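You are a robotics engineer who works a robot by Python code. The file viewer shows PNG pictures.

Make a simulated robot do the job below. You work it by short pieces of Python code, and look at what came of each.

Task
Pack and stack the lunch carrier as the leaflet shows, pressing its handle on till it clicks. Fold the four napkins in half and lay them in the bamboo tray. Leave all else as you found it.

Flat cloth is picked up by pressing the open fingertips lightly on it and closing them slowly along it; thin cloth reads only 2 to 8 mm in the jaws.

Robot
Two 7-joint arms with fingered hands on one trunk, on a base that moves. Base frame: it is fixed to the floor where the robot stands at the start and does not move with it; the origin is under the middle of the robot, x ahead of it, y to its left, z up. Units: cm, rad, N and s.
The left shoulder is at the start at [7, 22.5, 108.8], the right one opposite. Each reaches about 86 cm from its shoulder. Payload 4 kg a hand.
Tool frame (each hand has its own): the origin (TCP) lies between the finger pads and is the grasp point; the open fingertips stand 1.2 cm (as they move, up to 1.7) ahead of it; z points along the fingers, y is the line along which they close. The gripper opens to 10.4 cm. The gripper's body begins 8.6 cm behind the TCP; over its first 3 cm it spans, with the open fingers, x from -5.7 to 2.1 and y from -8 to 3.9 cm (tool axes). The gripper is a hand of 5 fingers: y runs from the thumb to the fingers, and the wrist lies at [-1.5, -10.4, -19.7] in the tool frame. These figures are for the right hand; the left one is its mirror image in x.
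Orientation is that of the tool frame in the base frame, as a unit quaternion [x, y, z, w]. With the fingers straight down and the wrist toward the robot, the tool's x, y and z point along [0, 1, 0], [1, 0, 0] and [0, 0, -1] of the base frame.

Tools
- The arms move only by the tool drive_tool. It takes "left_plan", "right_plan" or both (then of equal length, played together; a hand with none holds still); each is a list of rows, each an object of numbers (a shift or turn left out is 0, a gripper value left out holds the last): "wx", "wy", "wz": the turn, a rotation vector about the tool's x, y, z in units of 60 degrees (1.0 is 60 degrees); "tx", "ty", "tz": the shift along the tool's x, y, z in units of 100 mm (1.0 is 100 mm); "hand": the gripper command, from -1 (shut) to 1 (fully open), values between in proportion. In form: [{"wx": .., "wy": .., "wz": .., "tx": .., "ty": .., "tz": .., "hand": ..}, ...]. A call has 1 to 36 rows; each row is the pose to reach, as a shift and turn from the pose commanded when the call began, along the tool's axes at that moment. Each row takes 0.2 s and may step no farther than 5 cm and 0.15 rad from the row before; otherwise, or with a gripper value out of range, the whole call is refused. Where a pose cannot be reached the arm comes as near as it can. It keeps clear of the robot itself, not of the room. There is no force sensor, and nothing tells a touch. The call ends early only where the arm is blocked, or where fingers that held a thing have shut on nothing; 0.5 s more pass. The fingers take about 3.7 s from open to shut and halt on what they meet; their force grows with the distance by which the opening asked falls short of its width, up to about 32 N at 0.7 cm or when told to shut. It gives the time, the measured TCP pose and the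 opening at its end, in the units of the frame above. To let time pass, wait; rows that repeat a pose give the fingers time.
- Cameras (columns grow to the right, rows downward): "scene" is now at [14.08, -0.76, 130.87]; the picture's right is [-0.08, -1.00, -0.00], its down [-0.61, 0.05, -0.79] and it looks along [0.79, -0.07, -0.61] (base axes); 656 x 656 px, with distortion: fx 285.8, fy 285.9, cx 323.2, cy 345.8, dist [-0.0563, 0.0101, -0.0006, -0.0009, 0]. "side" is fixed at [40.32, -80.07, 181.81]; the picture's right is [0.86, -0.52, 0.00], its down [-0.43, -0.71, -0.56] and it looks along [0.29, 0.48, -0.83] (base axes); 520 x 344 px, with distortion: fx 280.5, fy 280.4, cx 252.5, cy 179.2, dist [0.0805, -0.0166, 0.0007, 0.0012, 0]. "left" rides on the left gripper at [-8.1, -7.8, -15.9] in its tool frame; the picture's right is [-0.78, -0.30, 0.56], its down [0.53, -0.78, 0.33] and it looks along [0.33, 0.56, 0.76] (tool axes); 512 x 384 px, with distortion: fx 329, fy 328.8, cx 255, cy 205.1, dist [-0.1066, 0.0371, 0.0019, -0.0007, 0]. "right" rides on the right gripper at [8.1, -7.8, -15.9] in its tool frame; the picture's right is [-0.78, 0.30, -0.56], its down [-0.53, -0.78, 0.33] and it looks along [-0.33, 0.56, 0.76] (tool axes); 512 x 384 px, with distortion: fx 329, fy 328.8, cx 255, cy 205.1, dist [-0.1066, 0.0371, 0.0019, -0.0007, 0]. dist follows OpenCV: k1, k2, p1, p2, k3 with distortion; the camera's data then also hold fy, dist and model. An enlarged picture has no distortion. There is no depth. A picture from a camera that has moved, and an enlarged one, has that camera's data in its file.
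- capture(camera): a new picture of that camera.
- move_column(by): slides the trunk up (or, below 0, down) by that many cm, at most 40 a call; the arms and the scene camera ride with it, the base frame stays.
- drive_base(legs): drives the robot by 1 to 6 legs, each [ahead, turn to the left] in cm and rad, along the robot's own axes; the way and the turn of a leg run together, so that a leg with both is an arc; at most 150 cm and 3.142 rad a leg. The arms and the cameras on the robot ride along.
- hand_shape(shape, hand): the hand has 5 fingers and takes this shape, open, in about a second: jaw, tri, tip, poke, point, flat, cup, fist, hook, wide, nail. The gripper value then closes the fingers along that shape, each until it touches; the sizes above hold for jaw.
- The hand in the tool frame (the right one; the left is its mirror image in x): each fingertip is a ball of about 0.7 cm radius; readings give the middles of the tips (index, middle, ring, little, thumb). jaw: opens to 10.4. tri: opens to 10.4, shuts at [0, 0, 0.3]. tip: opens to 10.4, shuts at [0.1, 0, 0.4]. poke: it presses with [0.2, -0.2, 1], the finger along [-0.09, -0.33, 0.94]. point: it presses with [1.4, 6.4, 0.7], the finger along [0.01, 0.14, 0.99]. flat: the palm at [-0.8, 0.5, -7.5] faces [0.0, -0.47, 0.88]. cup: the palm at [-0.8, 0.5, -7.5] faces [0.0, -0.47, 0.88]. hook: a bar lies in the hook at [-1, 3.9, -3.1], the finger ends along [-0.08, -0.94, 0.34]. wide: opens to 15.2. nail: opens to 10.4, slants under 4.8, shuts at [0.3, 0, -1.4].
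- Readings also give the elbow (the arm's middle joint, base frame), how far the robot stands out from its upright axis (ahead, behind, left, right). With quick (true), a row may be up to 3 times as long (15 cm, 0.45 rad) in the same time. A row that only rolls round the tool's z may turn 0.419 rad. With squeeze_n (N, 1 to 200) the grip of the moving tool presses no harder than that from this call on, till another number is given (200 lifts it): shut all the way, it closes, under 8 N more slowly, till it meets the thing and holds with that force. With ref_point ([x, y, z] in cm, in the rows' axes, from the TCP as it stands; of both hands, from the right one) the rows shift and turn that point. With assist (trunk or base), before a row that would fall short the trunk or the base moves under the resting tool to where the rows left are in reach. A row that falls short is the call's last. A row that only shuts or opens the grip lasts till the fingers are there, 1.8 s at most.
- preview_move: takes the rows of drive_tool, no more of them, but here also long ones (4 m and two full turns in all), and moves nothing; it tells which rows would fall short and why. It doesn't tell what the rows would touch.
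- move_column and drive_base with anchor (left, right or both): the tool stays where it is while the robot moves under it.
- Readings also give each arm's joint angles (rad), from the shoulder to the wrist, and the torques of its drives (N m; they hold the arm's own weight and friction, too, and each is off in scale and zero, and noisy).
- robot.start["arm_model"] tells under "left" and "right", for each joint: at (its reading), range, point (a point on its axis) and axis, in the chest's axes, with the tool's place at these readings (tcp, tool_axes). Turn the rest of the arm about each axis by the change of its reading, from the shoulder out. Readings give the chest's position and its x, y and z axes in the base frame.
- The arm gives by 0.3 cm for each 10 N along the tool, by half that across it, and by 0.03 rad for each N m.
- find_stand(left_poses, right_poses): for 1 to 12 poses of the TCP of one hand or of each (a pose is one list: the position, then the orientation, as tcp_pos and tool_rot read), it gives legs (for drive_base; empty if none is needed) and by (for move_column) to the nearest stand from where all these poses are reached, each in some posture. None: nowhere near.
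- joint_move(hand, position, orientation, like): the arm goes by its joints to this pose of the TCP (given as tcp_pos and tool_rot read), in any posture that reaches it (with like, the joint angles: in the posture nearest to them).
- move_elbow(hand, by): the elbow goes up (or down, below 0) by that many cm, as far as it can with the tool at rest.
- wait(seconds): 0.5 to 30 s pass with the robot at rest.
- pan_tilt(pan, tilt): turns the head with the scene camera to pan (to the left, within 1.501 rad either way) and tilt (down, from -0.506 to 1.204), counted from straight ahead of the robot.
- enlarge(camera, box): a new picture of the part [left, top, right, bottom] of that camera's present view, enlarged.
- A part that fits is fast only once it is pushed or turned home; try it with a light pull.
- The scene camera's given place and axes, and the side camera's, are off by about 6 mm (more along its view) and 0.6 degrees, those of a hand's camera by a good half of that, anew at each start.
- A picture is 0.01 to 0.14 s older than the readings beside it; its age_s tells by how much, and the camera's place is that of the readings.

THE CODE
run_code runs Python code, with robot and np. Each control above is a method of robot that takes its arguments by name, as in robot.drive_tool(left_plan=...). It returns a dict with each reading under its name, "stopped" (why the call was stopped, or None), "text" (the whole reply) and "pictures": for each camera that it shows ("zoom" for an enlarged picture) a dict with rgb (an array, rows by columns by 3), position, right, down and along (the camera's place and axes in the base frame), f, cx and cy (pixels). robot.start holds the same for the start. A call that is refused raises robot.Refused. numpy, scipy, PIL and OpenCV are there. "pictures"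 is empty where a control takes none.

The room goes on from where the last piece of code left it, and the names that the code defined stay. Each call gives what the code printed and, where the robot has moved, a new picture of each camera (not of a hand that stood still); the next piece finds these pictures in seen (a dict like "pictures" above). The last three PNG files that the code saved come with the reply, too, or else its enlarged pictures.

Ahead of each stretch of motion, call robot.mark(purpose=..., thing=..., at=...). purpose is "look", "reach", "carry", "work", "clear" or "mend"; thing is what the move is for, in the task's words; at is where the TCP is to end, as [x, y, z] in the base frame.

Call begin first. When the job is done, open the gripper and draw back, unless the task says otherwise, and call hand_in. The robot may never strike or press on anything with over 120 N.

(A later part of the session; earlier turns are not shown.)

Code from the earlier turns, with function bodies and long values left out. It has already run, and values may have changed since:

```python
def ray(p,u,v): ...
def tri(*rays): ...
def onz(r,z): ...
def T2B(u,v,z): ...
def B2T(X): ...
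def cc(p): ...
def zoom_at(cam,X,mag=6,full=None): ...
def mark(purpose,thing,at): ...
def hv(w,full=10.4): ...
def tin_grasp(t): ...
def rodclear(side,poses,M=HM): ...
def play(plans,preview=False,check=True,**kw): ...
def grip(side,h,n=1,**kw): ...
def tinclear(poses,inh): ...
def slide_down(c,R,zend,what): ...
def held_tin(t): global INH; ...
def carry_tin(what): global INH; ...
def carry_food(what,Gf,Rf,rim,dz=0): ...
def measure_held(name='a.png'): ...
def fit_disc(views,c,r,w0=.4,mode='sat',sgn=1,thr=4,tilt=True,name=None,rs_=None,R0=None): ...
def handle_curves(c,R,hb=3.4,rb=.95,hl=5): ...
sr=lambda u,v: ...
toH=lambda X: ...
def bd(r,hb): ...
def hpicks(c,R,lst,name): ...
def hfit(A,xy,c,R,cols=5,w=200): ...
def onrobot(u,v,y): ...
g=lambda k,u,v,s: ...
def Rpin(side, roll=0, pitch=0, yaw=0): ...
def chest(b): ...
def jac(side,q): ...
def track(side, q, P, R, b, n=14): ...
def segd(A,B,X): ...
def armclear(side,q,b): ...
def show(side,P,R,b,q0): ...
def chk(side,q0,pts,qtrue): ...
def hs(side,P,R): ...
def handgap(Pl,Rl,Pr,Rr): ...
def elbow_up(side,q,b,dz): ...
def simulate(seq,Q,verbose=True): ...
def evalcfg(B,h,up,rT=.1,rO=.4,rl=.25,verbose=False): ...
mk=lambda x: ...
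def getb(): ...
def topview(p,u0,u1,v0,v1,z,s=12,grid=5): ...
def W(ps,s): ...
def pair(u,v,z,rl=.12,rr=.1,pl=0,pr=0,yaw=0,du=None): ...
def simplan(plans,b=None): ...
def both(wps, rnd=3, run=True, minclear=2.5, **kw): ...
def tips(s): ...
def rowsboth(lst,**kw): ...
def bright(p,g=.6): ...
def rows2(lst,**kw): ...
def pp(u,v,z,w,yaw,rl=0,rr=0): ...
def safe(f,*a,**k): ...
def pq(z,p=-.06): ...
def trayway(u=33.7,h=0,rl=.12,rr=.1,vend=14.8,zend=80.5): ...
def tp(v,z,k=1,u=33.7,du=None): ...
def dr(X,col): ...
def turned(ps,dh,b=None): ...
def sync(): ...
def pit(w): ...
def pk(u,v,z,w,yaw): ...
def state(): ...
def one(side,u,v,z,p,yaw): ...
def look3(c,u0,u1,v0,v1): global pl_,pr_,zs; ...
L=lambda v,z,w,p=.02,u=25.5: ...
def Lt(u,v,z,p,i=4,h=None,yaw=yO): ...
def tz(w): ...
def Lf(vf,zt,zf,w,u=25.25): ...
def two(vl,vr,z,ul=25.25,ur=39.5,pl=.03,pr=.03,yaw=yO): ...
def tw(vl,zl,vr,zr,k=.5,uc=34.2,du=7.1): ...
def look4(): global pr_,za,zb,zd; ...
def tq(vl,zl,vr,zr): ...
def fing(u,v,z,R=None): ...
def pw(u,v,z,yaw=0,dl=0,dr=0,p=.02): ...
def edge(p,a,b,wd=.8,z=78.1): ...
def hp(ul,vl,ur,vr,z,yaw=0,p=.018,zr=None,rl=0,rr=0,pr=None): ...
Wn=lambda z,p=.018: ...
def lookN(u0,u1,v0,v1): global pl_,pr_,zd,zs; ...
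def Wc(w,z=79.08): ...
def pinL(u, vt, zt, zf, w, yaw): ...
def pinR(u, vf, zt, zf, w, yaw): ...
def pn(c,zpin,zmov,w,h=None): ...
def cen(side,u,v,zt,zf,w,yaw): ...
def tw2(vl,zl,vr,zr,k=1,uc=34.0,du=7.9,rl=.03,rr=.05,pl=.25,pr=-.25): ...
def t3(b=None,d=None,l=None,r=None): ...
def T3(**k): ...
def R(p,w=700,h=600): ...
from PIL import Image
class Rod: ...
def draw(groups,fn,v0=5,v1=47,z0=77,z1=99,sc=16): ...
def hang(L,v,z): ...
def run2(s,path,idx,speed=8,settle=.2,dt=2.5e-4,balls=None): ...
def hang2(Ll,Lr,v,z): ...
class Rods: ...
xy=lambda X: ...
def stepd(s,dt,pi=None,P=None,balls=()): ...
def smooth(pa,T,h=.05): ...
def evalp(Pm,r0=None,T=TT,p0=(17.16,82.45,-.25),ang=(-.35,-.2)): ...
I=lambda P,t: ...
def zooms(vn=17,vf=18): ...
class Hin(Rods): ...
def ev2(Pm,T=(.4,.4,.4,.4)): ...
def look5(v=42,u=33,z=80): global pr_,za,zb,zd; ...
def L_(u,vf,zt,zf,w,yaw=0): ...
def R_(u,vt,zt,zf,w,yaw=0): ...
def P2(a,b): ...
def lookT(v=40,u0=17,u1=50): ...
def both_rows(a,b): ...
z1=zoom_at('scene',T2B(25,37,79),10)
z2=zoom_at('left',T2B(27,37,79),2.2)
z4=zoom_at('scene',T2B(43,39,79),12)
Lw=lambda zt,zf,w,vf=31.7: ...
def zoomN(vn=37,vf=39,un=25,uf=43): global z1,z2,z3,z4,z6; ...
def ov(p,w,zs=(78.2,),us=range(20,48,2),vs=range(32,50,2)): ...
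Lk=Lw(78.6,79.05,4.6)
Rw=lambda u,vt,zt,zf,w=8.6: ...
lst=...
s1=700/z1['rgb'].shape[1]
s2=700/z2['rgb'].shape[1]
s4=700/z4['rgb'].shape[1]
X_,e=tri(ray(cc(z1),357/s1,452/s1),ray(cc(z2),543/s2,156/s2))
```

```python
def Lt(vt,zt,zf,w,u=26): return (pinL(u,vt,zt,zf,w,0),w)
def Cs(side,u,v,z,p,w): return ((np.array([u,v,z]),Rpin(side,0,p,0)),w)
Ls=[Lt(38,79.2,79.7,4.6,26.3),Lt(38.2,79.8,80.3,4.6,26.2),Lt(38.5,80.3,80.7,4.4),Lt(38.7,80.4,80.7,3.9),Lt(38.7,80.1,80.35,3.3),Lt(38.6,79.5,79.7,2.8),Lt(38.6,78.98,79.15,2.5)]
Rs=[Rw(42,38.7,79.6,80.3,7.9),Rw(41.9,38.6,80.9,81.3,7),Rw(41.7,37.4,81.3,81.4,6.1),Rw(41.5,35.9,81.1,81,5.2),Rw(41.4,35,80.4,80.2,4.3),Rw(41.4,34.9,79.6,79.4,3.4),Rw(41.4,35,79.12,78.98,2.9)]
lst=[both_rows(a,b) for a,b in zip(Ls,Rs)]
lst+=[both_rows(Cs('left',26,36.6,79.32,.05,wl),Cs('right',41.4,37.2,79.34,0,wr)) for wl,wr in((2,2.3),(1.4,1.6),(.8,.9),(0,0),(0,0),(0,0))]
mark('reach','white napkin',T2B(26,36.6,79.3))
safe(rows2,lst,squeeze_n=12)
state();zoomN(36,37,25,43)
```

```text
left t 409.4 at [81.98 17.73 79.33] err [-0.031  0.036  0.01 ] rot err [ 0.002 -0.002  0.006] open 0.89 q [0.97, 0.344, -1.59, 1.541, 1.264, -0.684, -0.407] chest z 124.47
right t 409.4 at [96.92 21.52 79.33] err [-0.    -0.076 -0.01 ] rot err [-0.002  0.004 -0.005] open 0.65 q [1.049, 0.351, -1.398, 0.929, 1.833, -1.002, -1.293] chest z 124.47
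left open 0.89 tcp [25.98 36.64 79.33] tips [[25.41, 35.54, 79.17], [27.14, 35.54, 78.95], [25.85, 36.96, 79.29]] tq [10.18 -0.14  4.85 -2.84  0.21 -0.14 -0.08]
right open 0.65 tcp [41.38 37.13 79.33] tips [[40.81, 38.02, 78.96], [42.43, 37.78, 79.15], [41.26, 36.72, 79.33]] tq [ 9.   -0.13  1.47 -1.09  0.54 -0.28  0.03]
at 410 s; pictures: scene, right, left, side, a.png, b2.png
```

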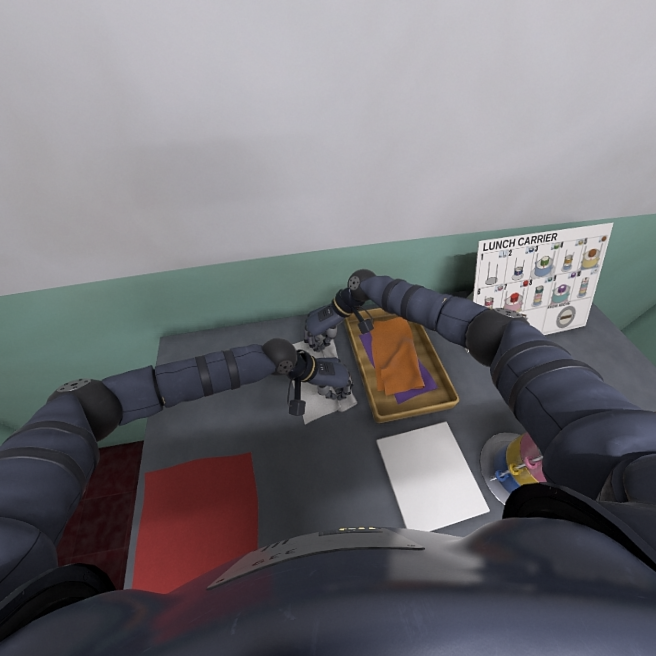

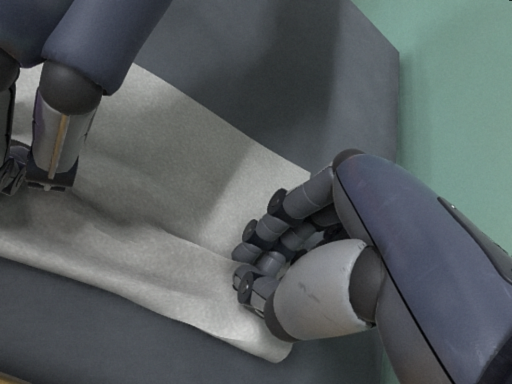

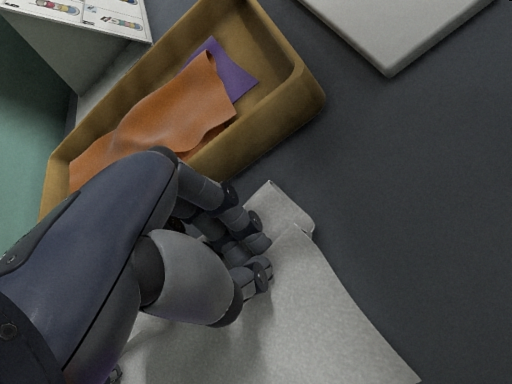

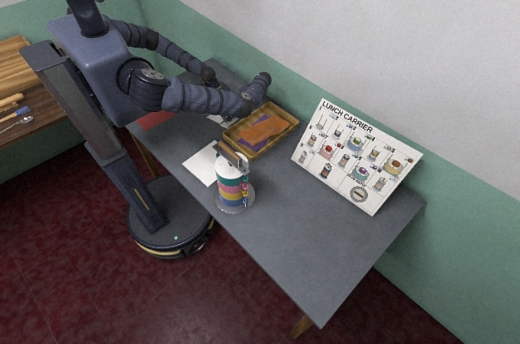

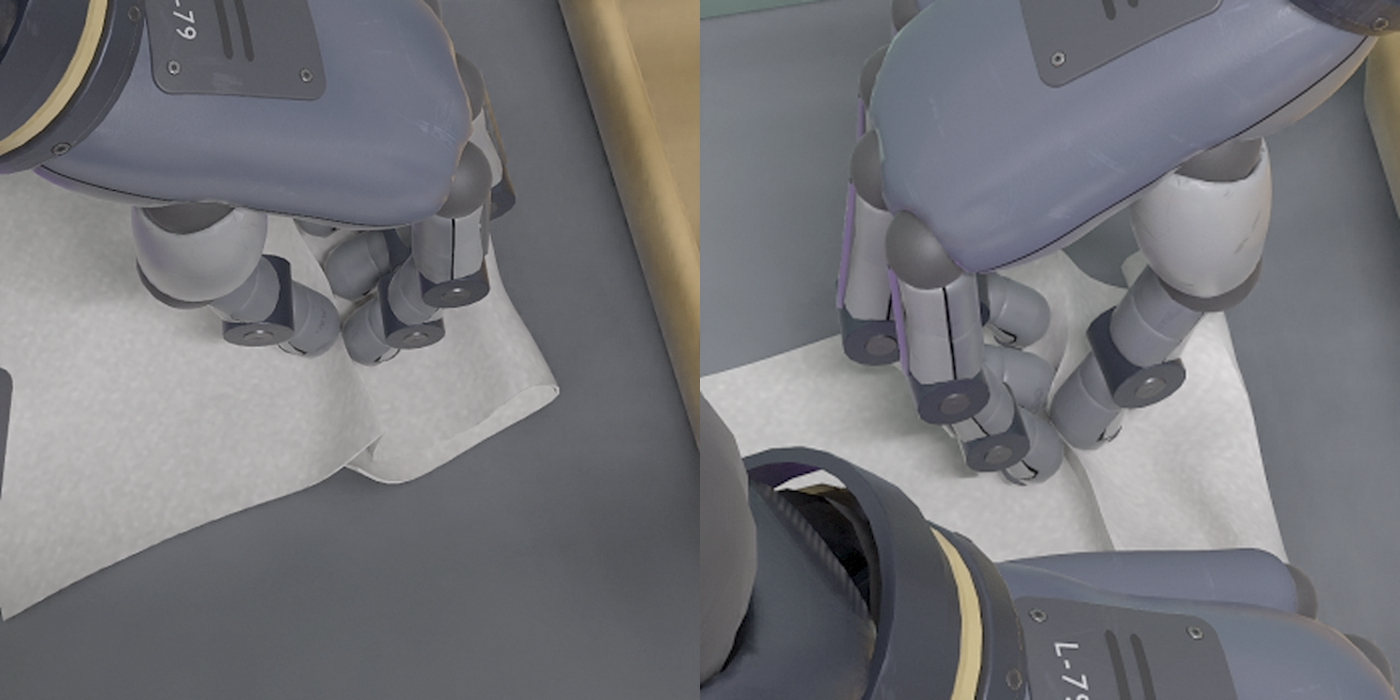

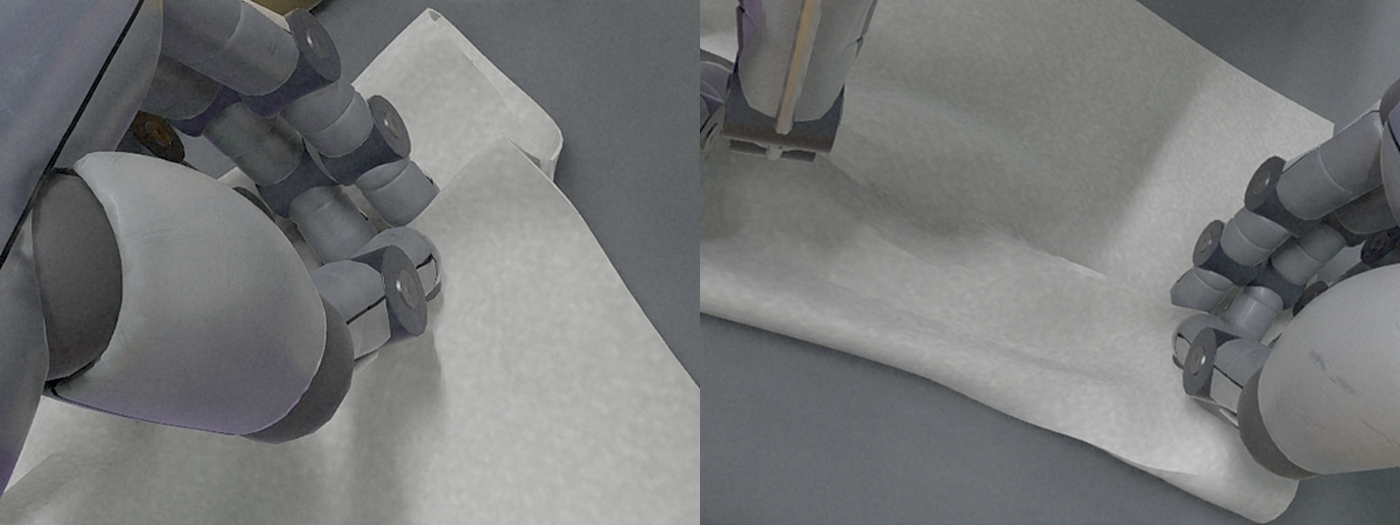

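```python
mark('carry','white napkin',T2B(26,36.7,85))
lst=[both_rows(Cs('left',26,36.6+.03*i,79.32+dz,.05,0),Cs('right',41.4,37.2,79.34+dz,0,0)) for i,dz in enumerate((.3,.9,1.7,2.7,3.9,5,5.7))]
safe(rows2,lst)
state();look5(38,z=82)
```

```text
left t 412.0 at [81.95 17.9  84.91] err [-0.022  0.03  -0.11 ] rot err [ 0.002 -0.     0.006] open 0.84 q [1.044, 0.384, -1.546, 1.67, 1.262, -0.777, -0.307] chest z 124.51
right t 412.0 at [96.9  21.58 84.98] err [-0.02  -0.016 -0.06 ] rot err [-0.002  0.004 -0.005] open 0.16 q [1.134, 0.424, -1.412, 1.089, 1.827, -1.037, -1.157] chest z 124.51
left open 0.84 tcp [25.99 36.81 84.91] tips [[25.42, 35.71, 84.75], [27.14, 35.71, 84.52], [25.85, 37.13, 84.87]] tq [10.85 -0.82  6.22 -2.39  0.53  0.19  0.03]
right open 0.16 tcp [41.38 37.19 84.98] tips [[40.73, 38.03, 84.66], [42.43, 37.82, 84.64], [41.23, 36.78, 84.89]] tq [ 8.75 -0.64  2.26 -1.17  0.58 -0.08  0.05]
at 412 s; pictures: scene, right, left, side, l.png, b.png, d.png
```

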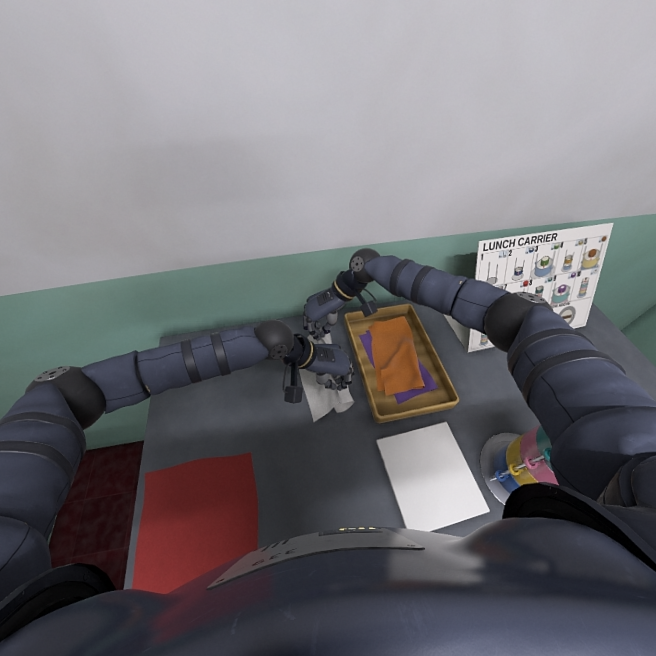

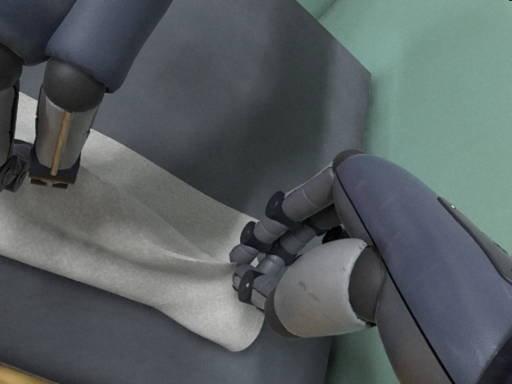

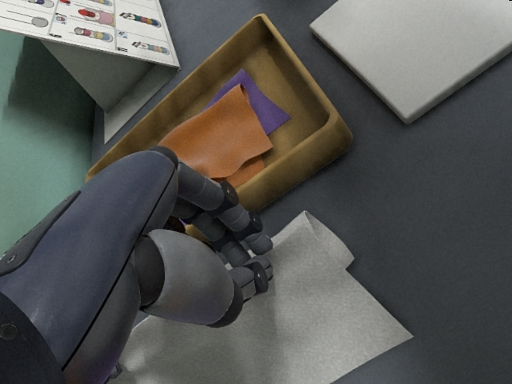

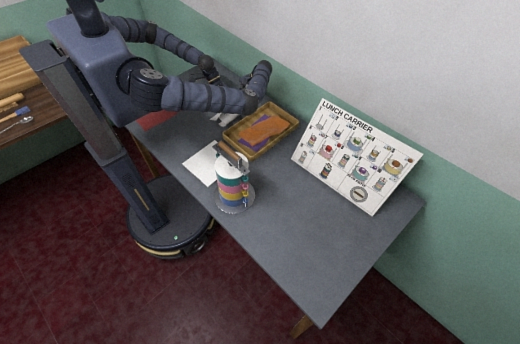

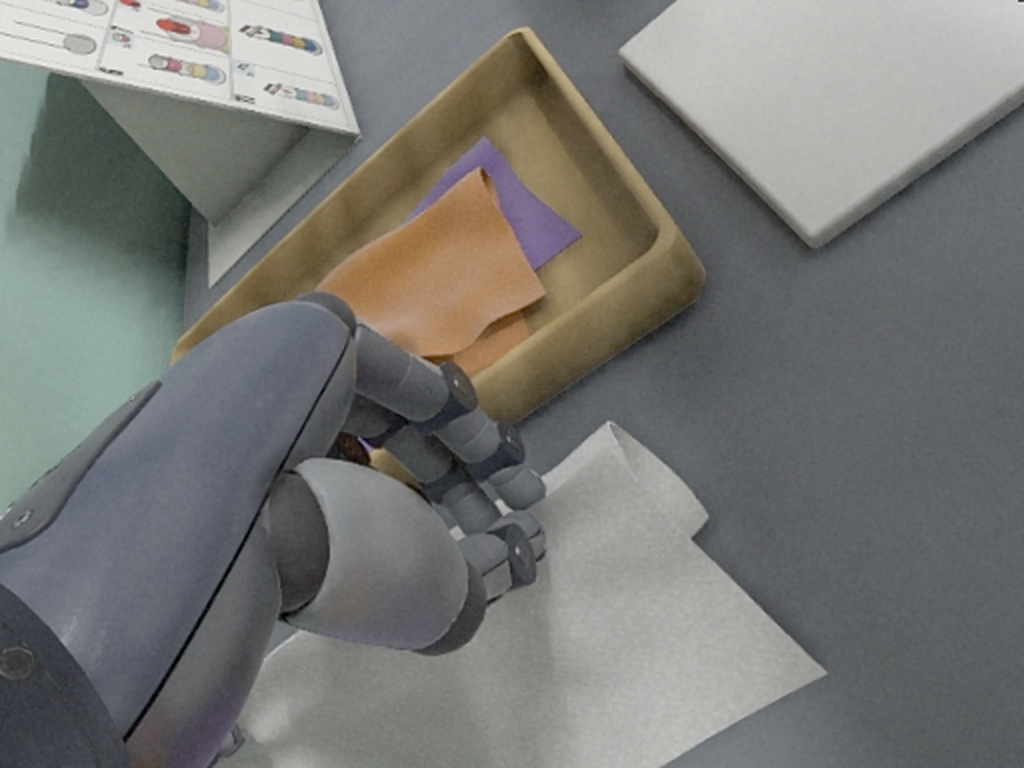

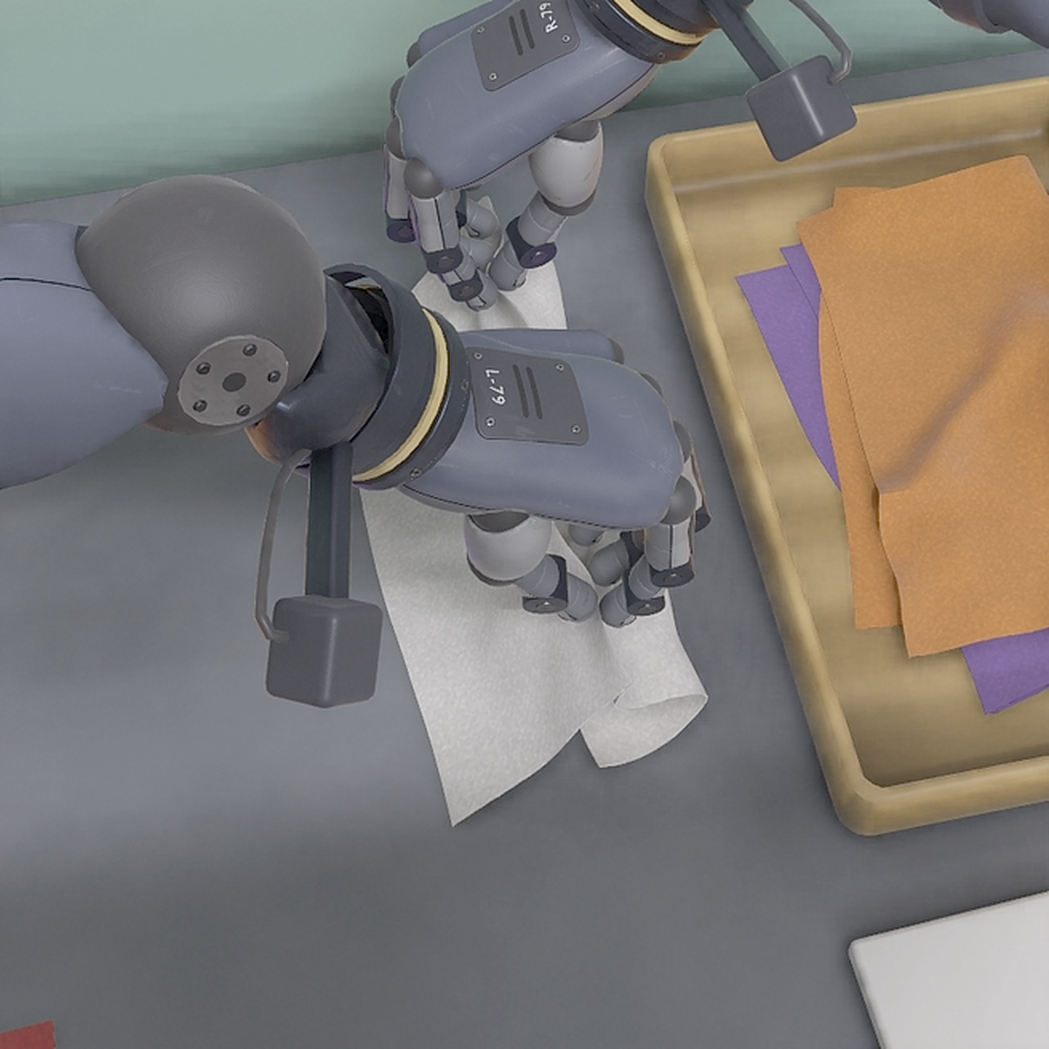

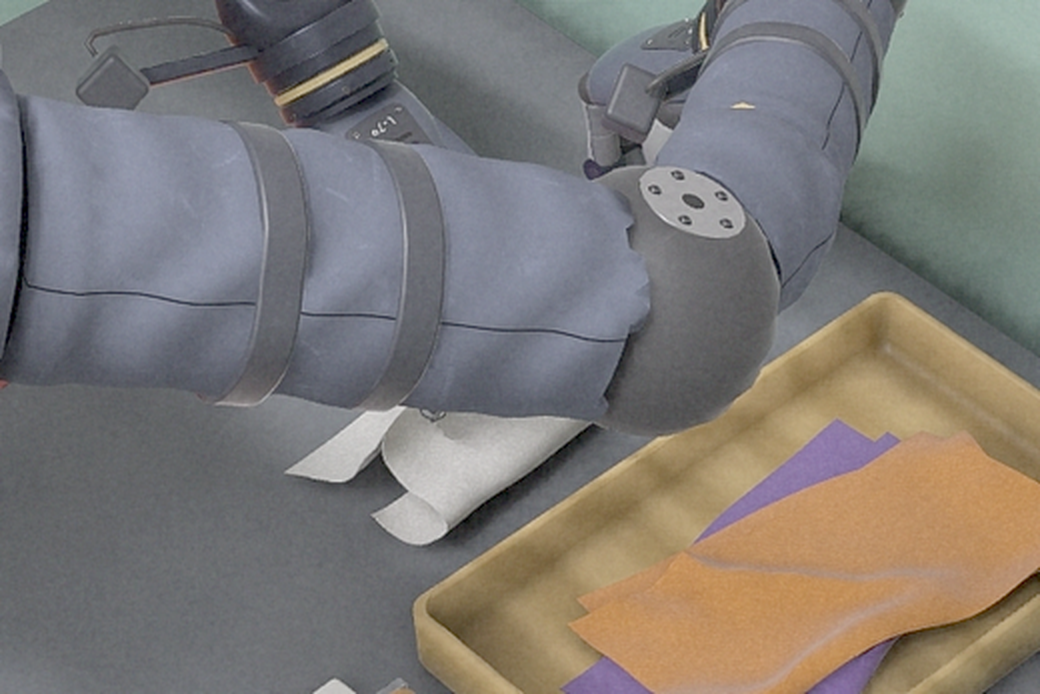

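```python
z4=zoom_at('scene',T2B(42,37.3,84),16);z6=zoom_at('right',T2B(41,37.3,84),4);z3=zoom_at('left',T2B(40,38,83),3.5);z2=zoom_at('left',T2B(25,36.8,84),3.5);z1=zoom_at('scene',T2B(25,37,84),16)
Image.fromarray(np.hstack([R(z1),R(z4)])).save('a.png')
Image.fromarray(np.hstack([R(z2),R(z6)])).save('b2.png')
if z3 is not None: Image.fromarray(R(z3)).save('c.png')
print(tips('right').round(2),tips('left').round(2))
```

```text
[[40.73 38.03 84.66]
 [42.43 37.82 84.64]
 [44.11 37.34 84.89]
 [45.75 37.62 86.14]
 [41.23 36.78 84.89]] [[25.42 35.71 84.75]
 [27.14 35.71 84.52]
 [28.85 36.12 84.81]
 [30.23 36.1  86.11]
 [25.85 37.13 84.87]]
at 412 s; pictures: a.png, b2.png, c.png
```

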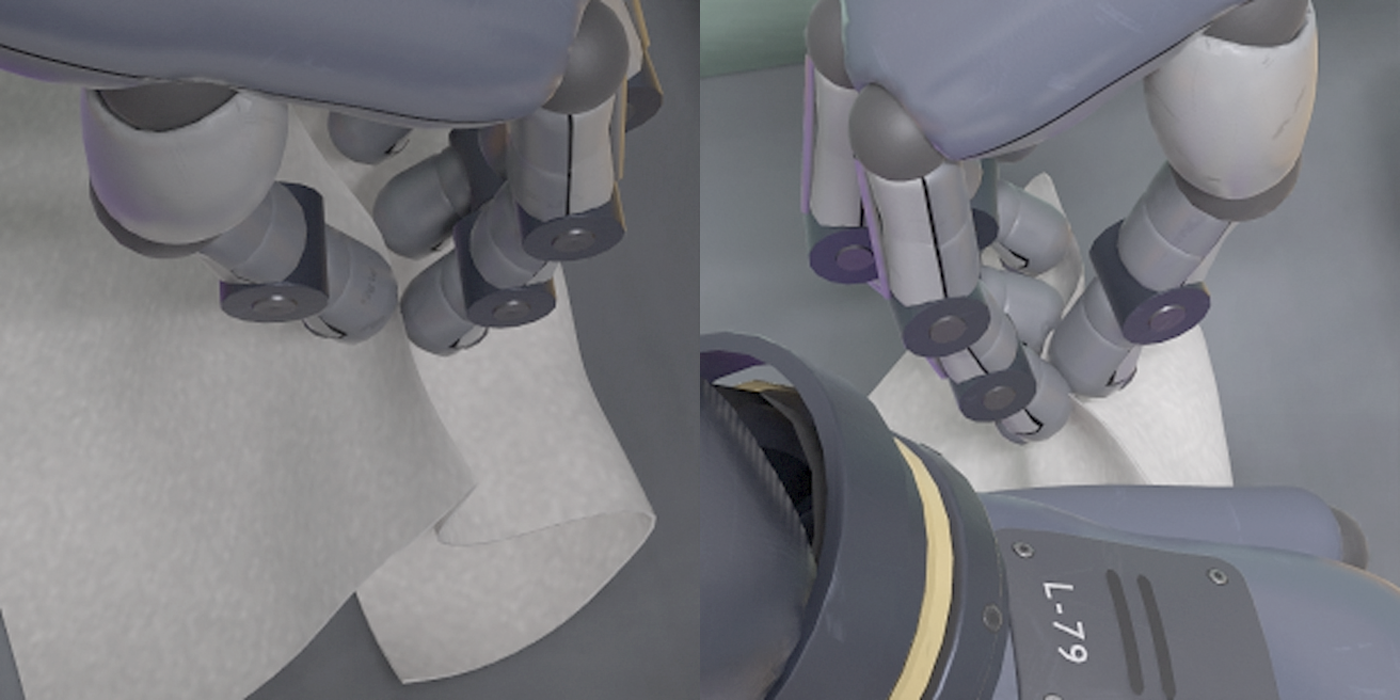

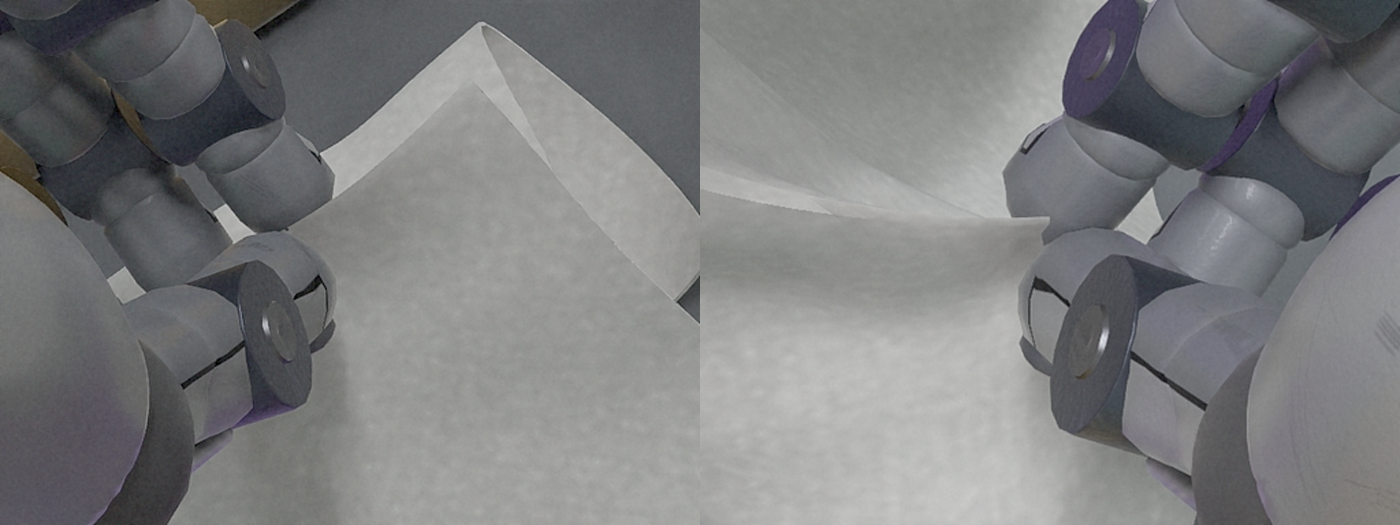

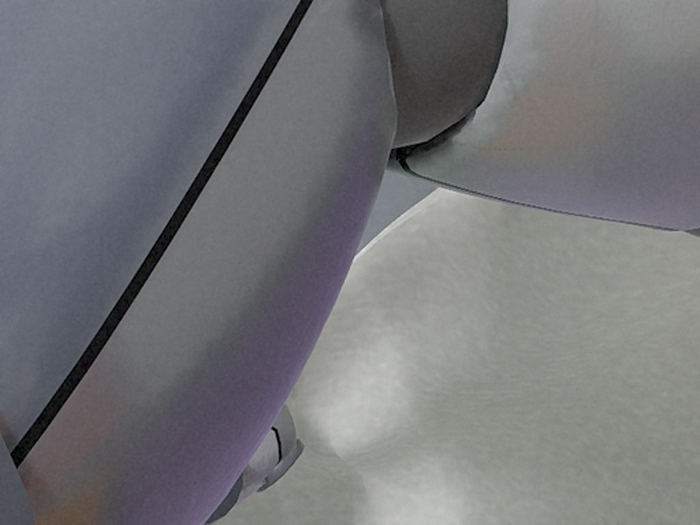

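```python
mark('carry','white napkin',T2B(26.2,35.5,95))
def tq(vl,zl,vr,zr,k=1,uc=33.7,du=7.62): return tw2(vl,zl,vr,zr,k,uc,du,rl=0,rr=0)
safe(both,[(tq(36.6,90,36.9,90,.15),-1,1.4),(tq(35.6,95,35.8,95,.4),-1,1.5)],rnd=2)
state();look5(35,z=86)
```

```text
sim left clear 42.8 margin (0.71, 4) j6min 0.79 err 0.0 q [ 1.18  0.4  -1.45  1.81  1.34 -0.88 -0.2 ]
  sim right clear 8.7 margin (0.82, 6) j6min 1.04 err 0.0 q [ 1.33  0.49 -1.43  1.26  1.8  -1.18 -0.95]
  hand gap 6.9
left t 414.1 at [82.31 16.74 94.9 ] err [ 0.005  0.005 -0.1  ] rot err [ 0.002 -0.002  0.007] open 0.84 q [1.182, 0.405, -1.456, 1.81, 1.337, -0.876, -0.185] chest z 124.45
right t 414.1 at [97.1  20.14 94.98] err [-0.043 -0.071 -0.02 ] rot err [ 0.001 -0.001  0.001] open 0.14 q [1.325, 0.496, -1.431, 1.267, 1.796, -1.183, -0.951] chest z 124.45
left open 0.84 tcp [26.09 35.6  94.9 ] tips [[25.53, 34.49, 94.8], [27.26, 34.49, 94.57], [25.95, 35.92, 94.85]] tq [11.57 -1.01  6.77 -3.28  0.41  0.32  0.03]
right open 0.14 tcp [41.26 35.74 94.98] tips [[40.69, 36.51, 94.54], [42.35, 36.12, 94.69], [41.24, 35.31, 94.9]] tq [ 8.83 -0.68  3.25 -2.49  0.64 -0.14 -0.03]
at 414 s; pictures: scene, right, left, side, l.png, b.png, d.png
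```

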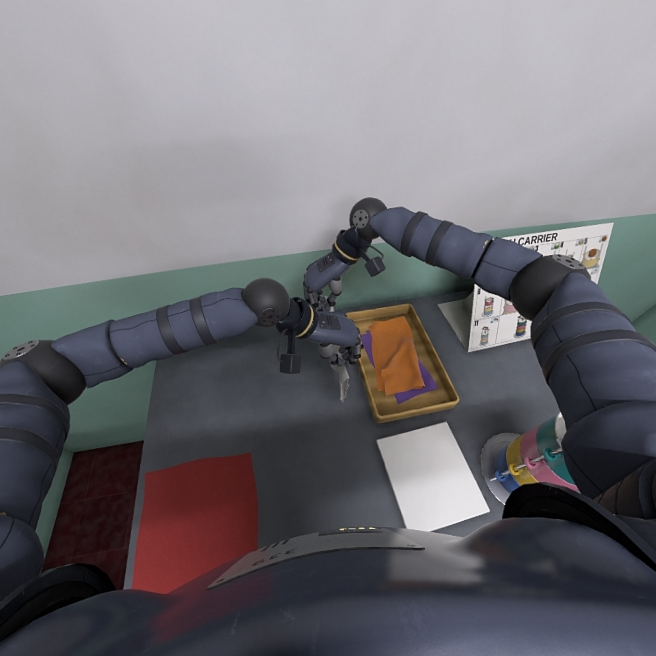

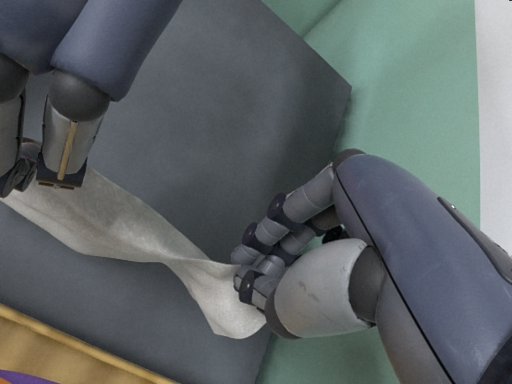

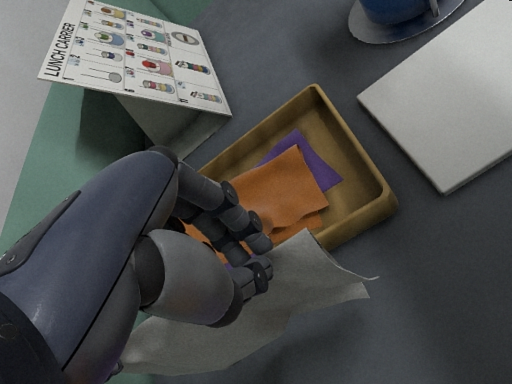

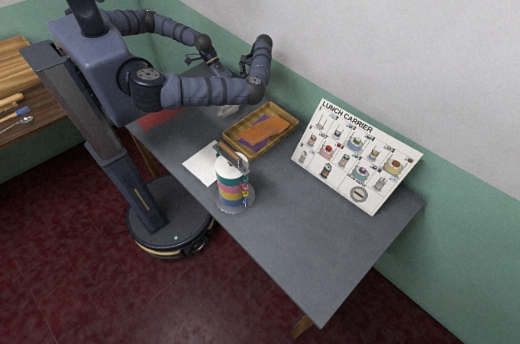

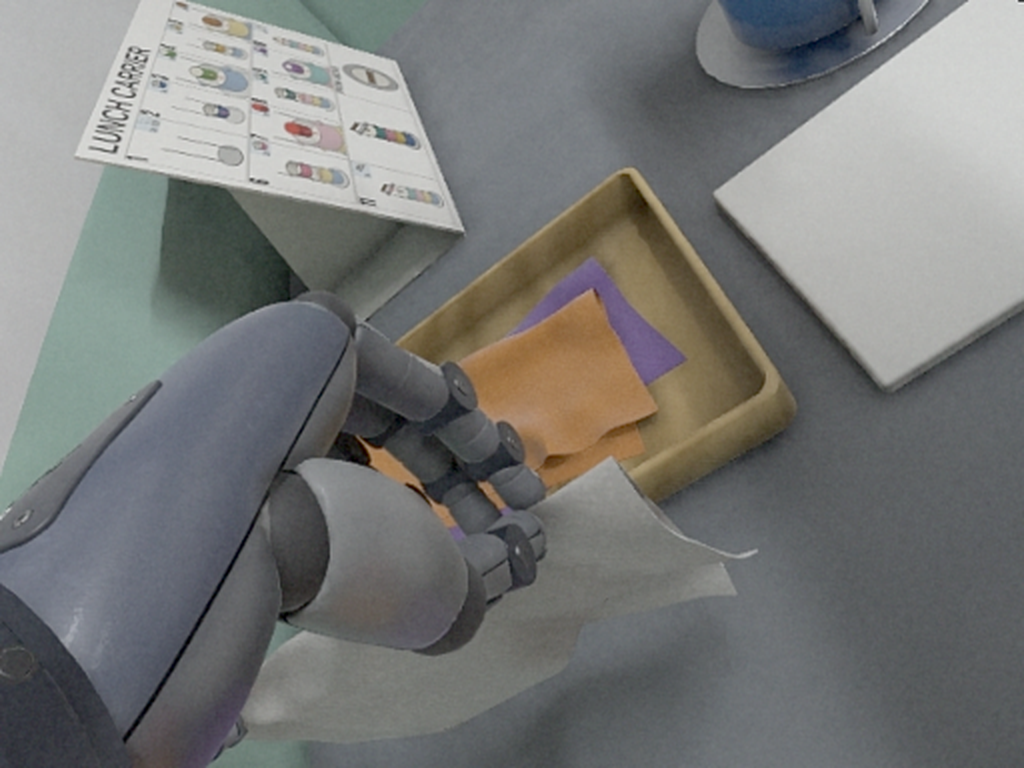

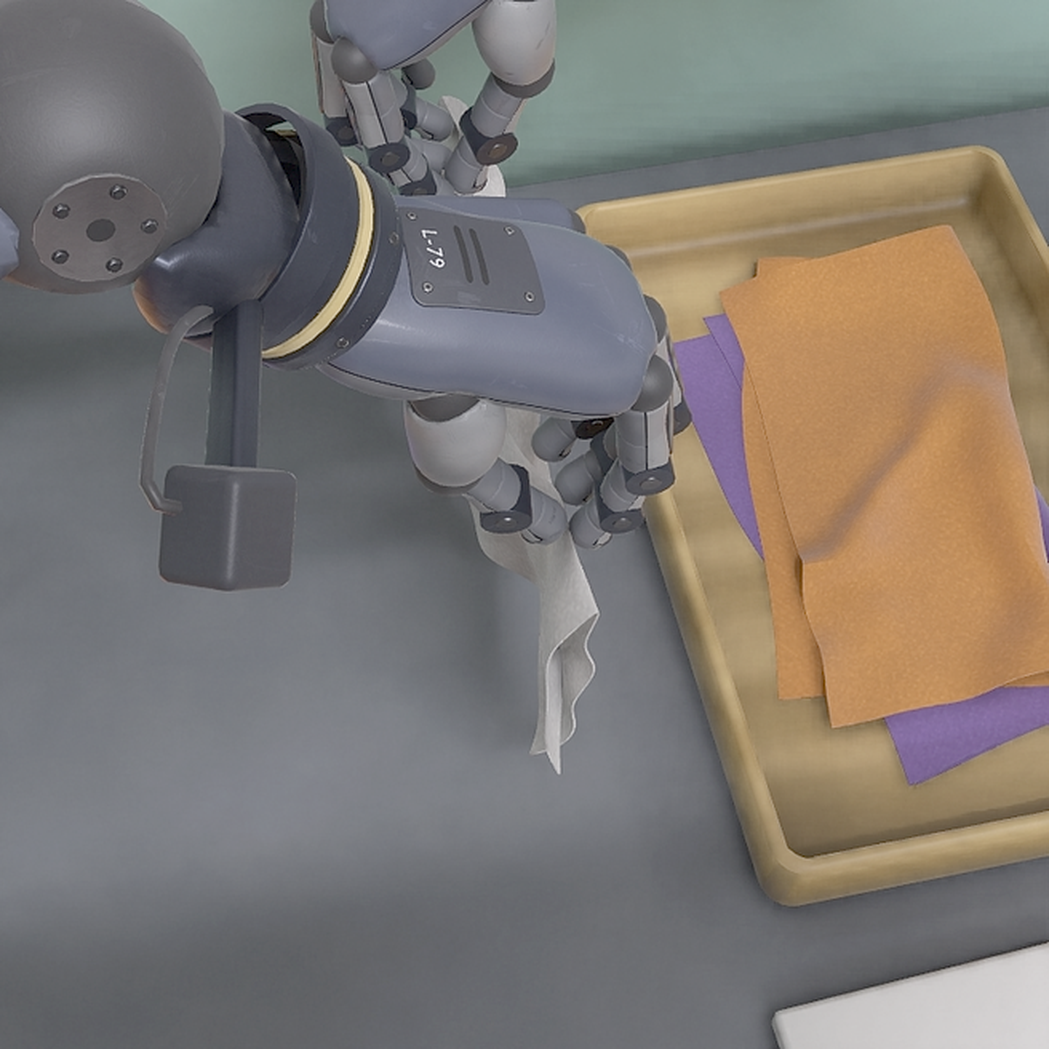

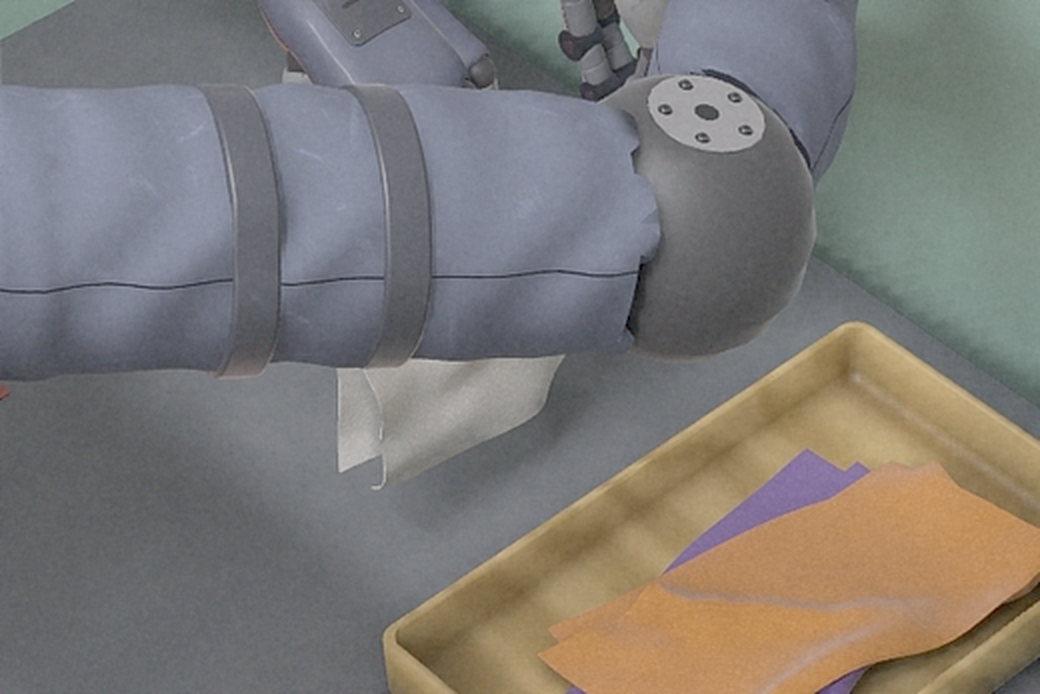

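```python
print('left-half near',T3(b=(559,773),d=(340,472),l=(735,594)),T3(d=(340,472),l=(735,594)))
print('right-half near',T3(b=(531,753),d=(372,488),l=(757,551)),T3(d=(372,488),l=(757,551)))
print('top near',T3(b=(598,615),l=(612,457)))
print('mid right',T3(d=(540,412),l=(576,660)))
z6=zoom_at('right',T2B(40,35,88),2);z3=zoom_at('left',T2B(33,36,85),1.6);z1=zoom_at('scene',T2B(24,36,87),10)
Image.fromarray(R(z6,1000)).save('a.png');Image.fromarray(R(z3,1000)).save('b2.png');Image.fromarray(R(z1,800)).save('c.png')
```

```text
left-half near (array([22.41, 36.25, 83.69]), [0.7, 0.49, 0.88]) (array([22.73, 36.66, 83.52]), [0.58, 0.58])
right-half near (array([22.59, 35.61, 83.11]), [1.0, 0.5, 0.94]) (array([22.2 , 35.  , 83.27]), [0.46, 0.46])
top near (array([22.45, 34.85, 94.35]), [0.04, 0.04])
mid right (array([32.99, 34.98, 81.07]), [0.66, 0.66])
at 415 s; pictures: a.png, b2.png, c.png
```

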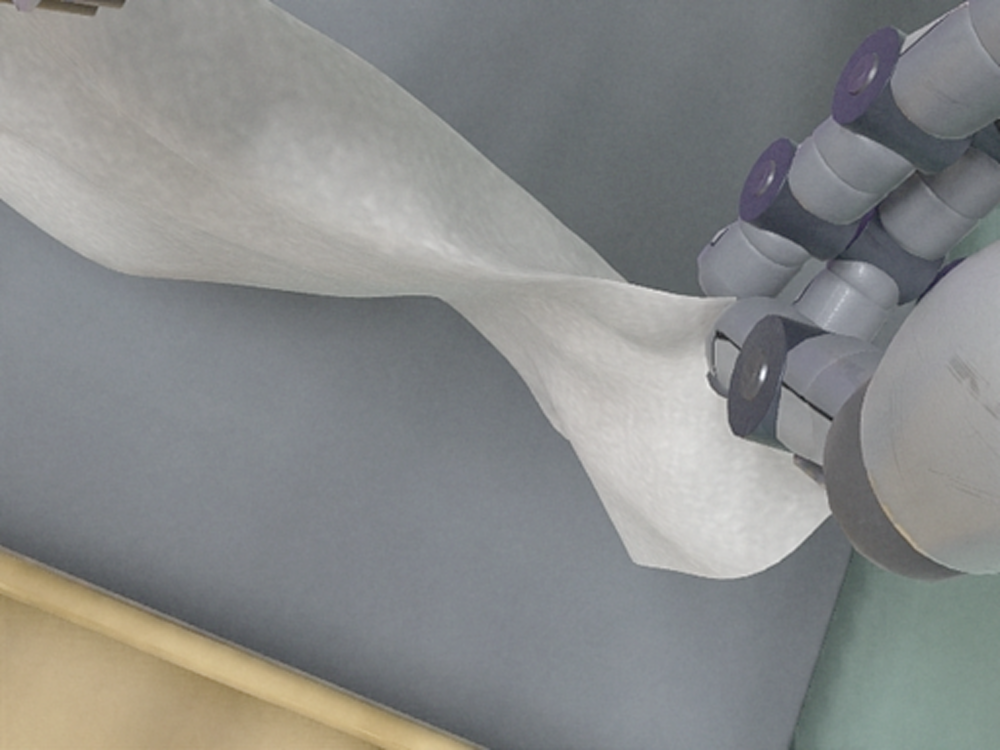

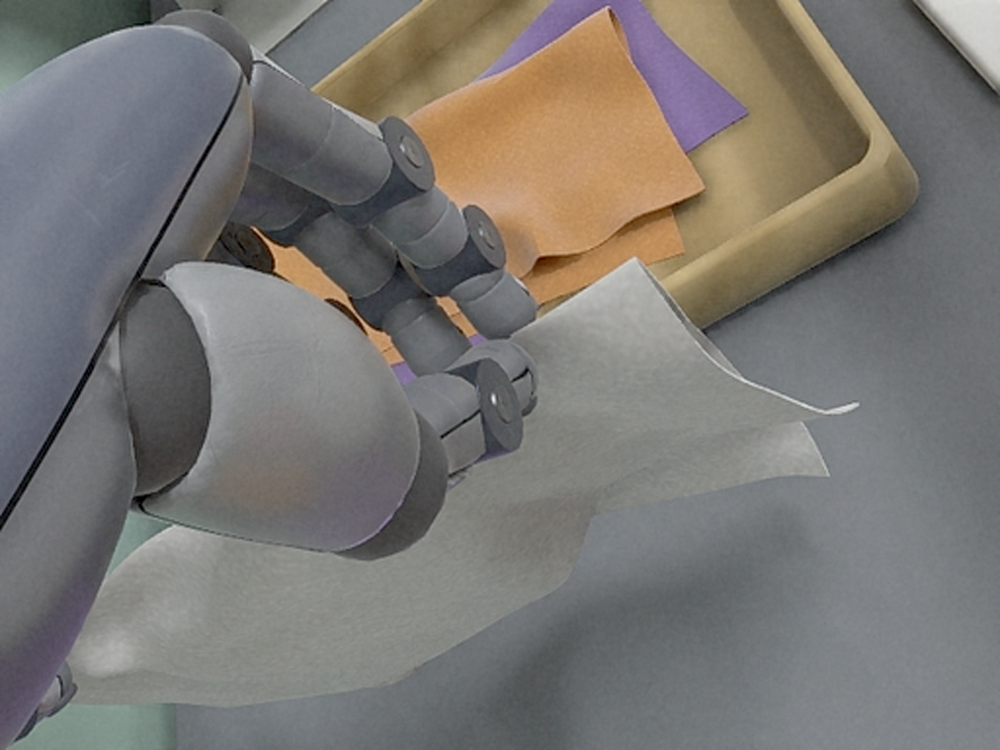

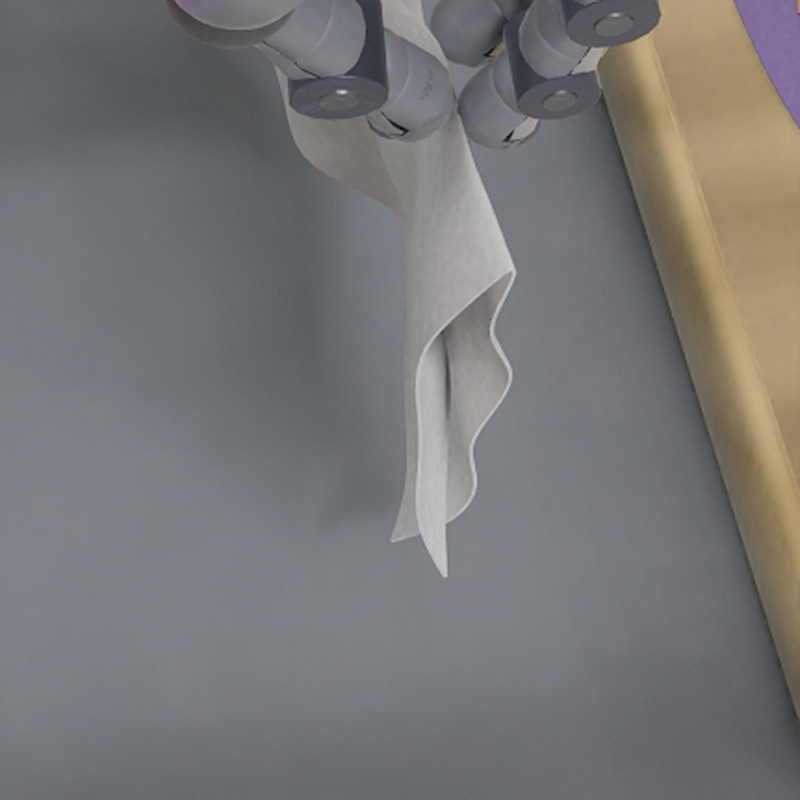

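```python
print('left-half near',T3(b=(559,773),d=(340,472),l=(757,551)));print('right-half near',T3(b=(531,753),d=(372,488),l=(735,594)))
wc=[(tq(31,92.3,31,92.3,.6),-1,1.6),(tq(24,90,24,90,.9),-1,1.8),(tq(18.5,86,18.5,86,1),-1,1.6),(tq(15.3,83.2,15.3,83.4,1),-1,1.1),(tq(14.2,82.2,14.2,82.6,1),-1,.8)]
mark('carry','white napkin into the bamboo tray',T2B(26.1,14.2,82.2))
safe(both,wc,rnd=2)
look4();state()
```

```text
left-half near (array([21.54, 35.76, 84.6 ]), [0.08, 0.06, 0.08])
right-half near (array([23.59, 36.13, 81.99]), [0.18, 0.12, 0.17])
  sim left clear 29.2 margin (0.15, 2) j6min 0.57 err 0.0 q [ 0.93 -0.25 -1.5   0.92  1.42 -0.57 -0.63]
  sim right clear 5.7 margin (0.79, 6) j6min 1.18 err 0.0 q [ 1.16  0.68 -1.46  0.97  1.8  -1.19 -1.45]
  hand gap 6.9
left t 418.9 at [86.99 -4.12 82.03] err [ 0.076  0.042 -0.17 ] rot err [ 0.006  0.003 -0.001] open 0.84 q [0.93, -0.251, -1.497, 0.913, 1.422, -0.572, -0.634] chest z 124.39
right t 418.9 at [101.62  -0.99  82.58] err [-0.172 -0.108 -0.02 ] rot err [-0.005  0.006 -0.004] open 0.14 q [1.161, 0.682, -1.461, 0.974, 1.799, -1.196, -1.438] chest z 124.39
left open 0.84 tcp [26.17 14.23 82.03] tips [[25.59, 13.12, 82.09], [27.31, 13.06, 81.86], [26.04, 14.53, 81.93]] tq [11.13 -8.1   4.33 -1.57  0.57  0.29  0.02]
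right open 0.14 tcp [41.13 14.13 82.58] tips [[40.57, 14.84, 82.03], [42.22, 14.45, 82.23], [41.18, 13.81, 82.55]] tq [ 8.11  2.38  1.95 -2.22  0.43 -0.33  0.01]
at 419 s; pictures: scene, right, left, side, l.png, b.png, d.png
```

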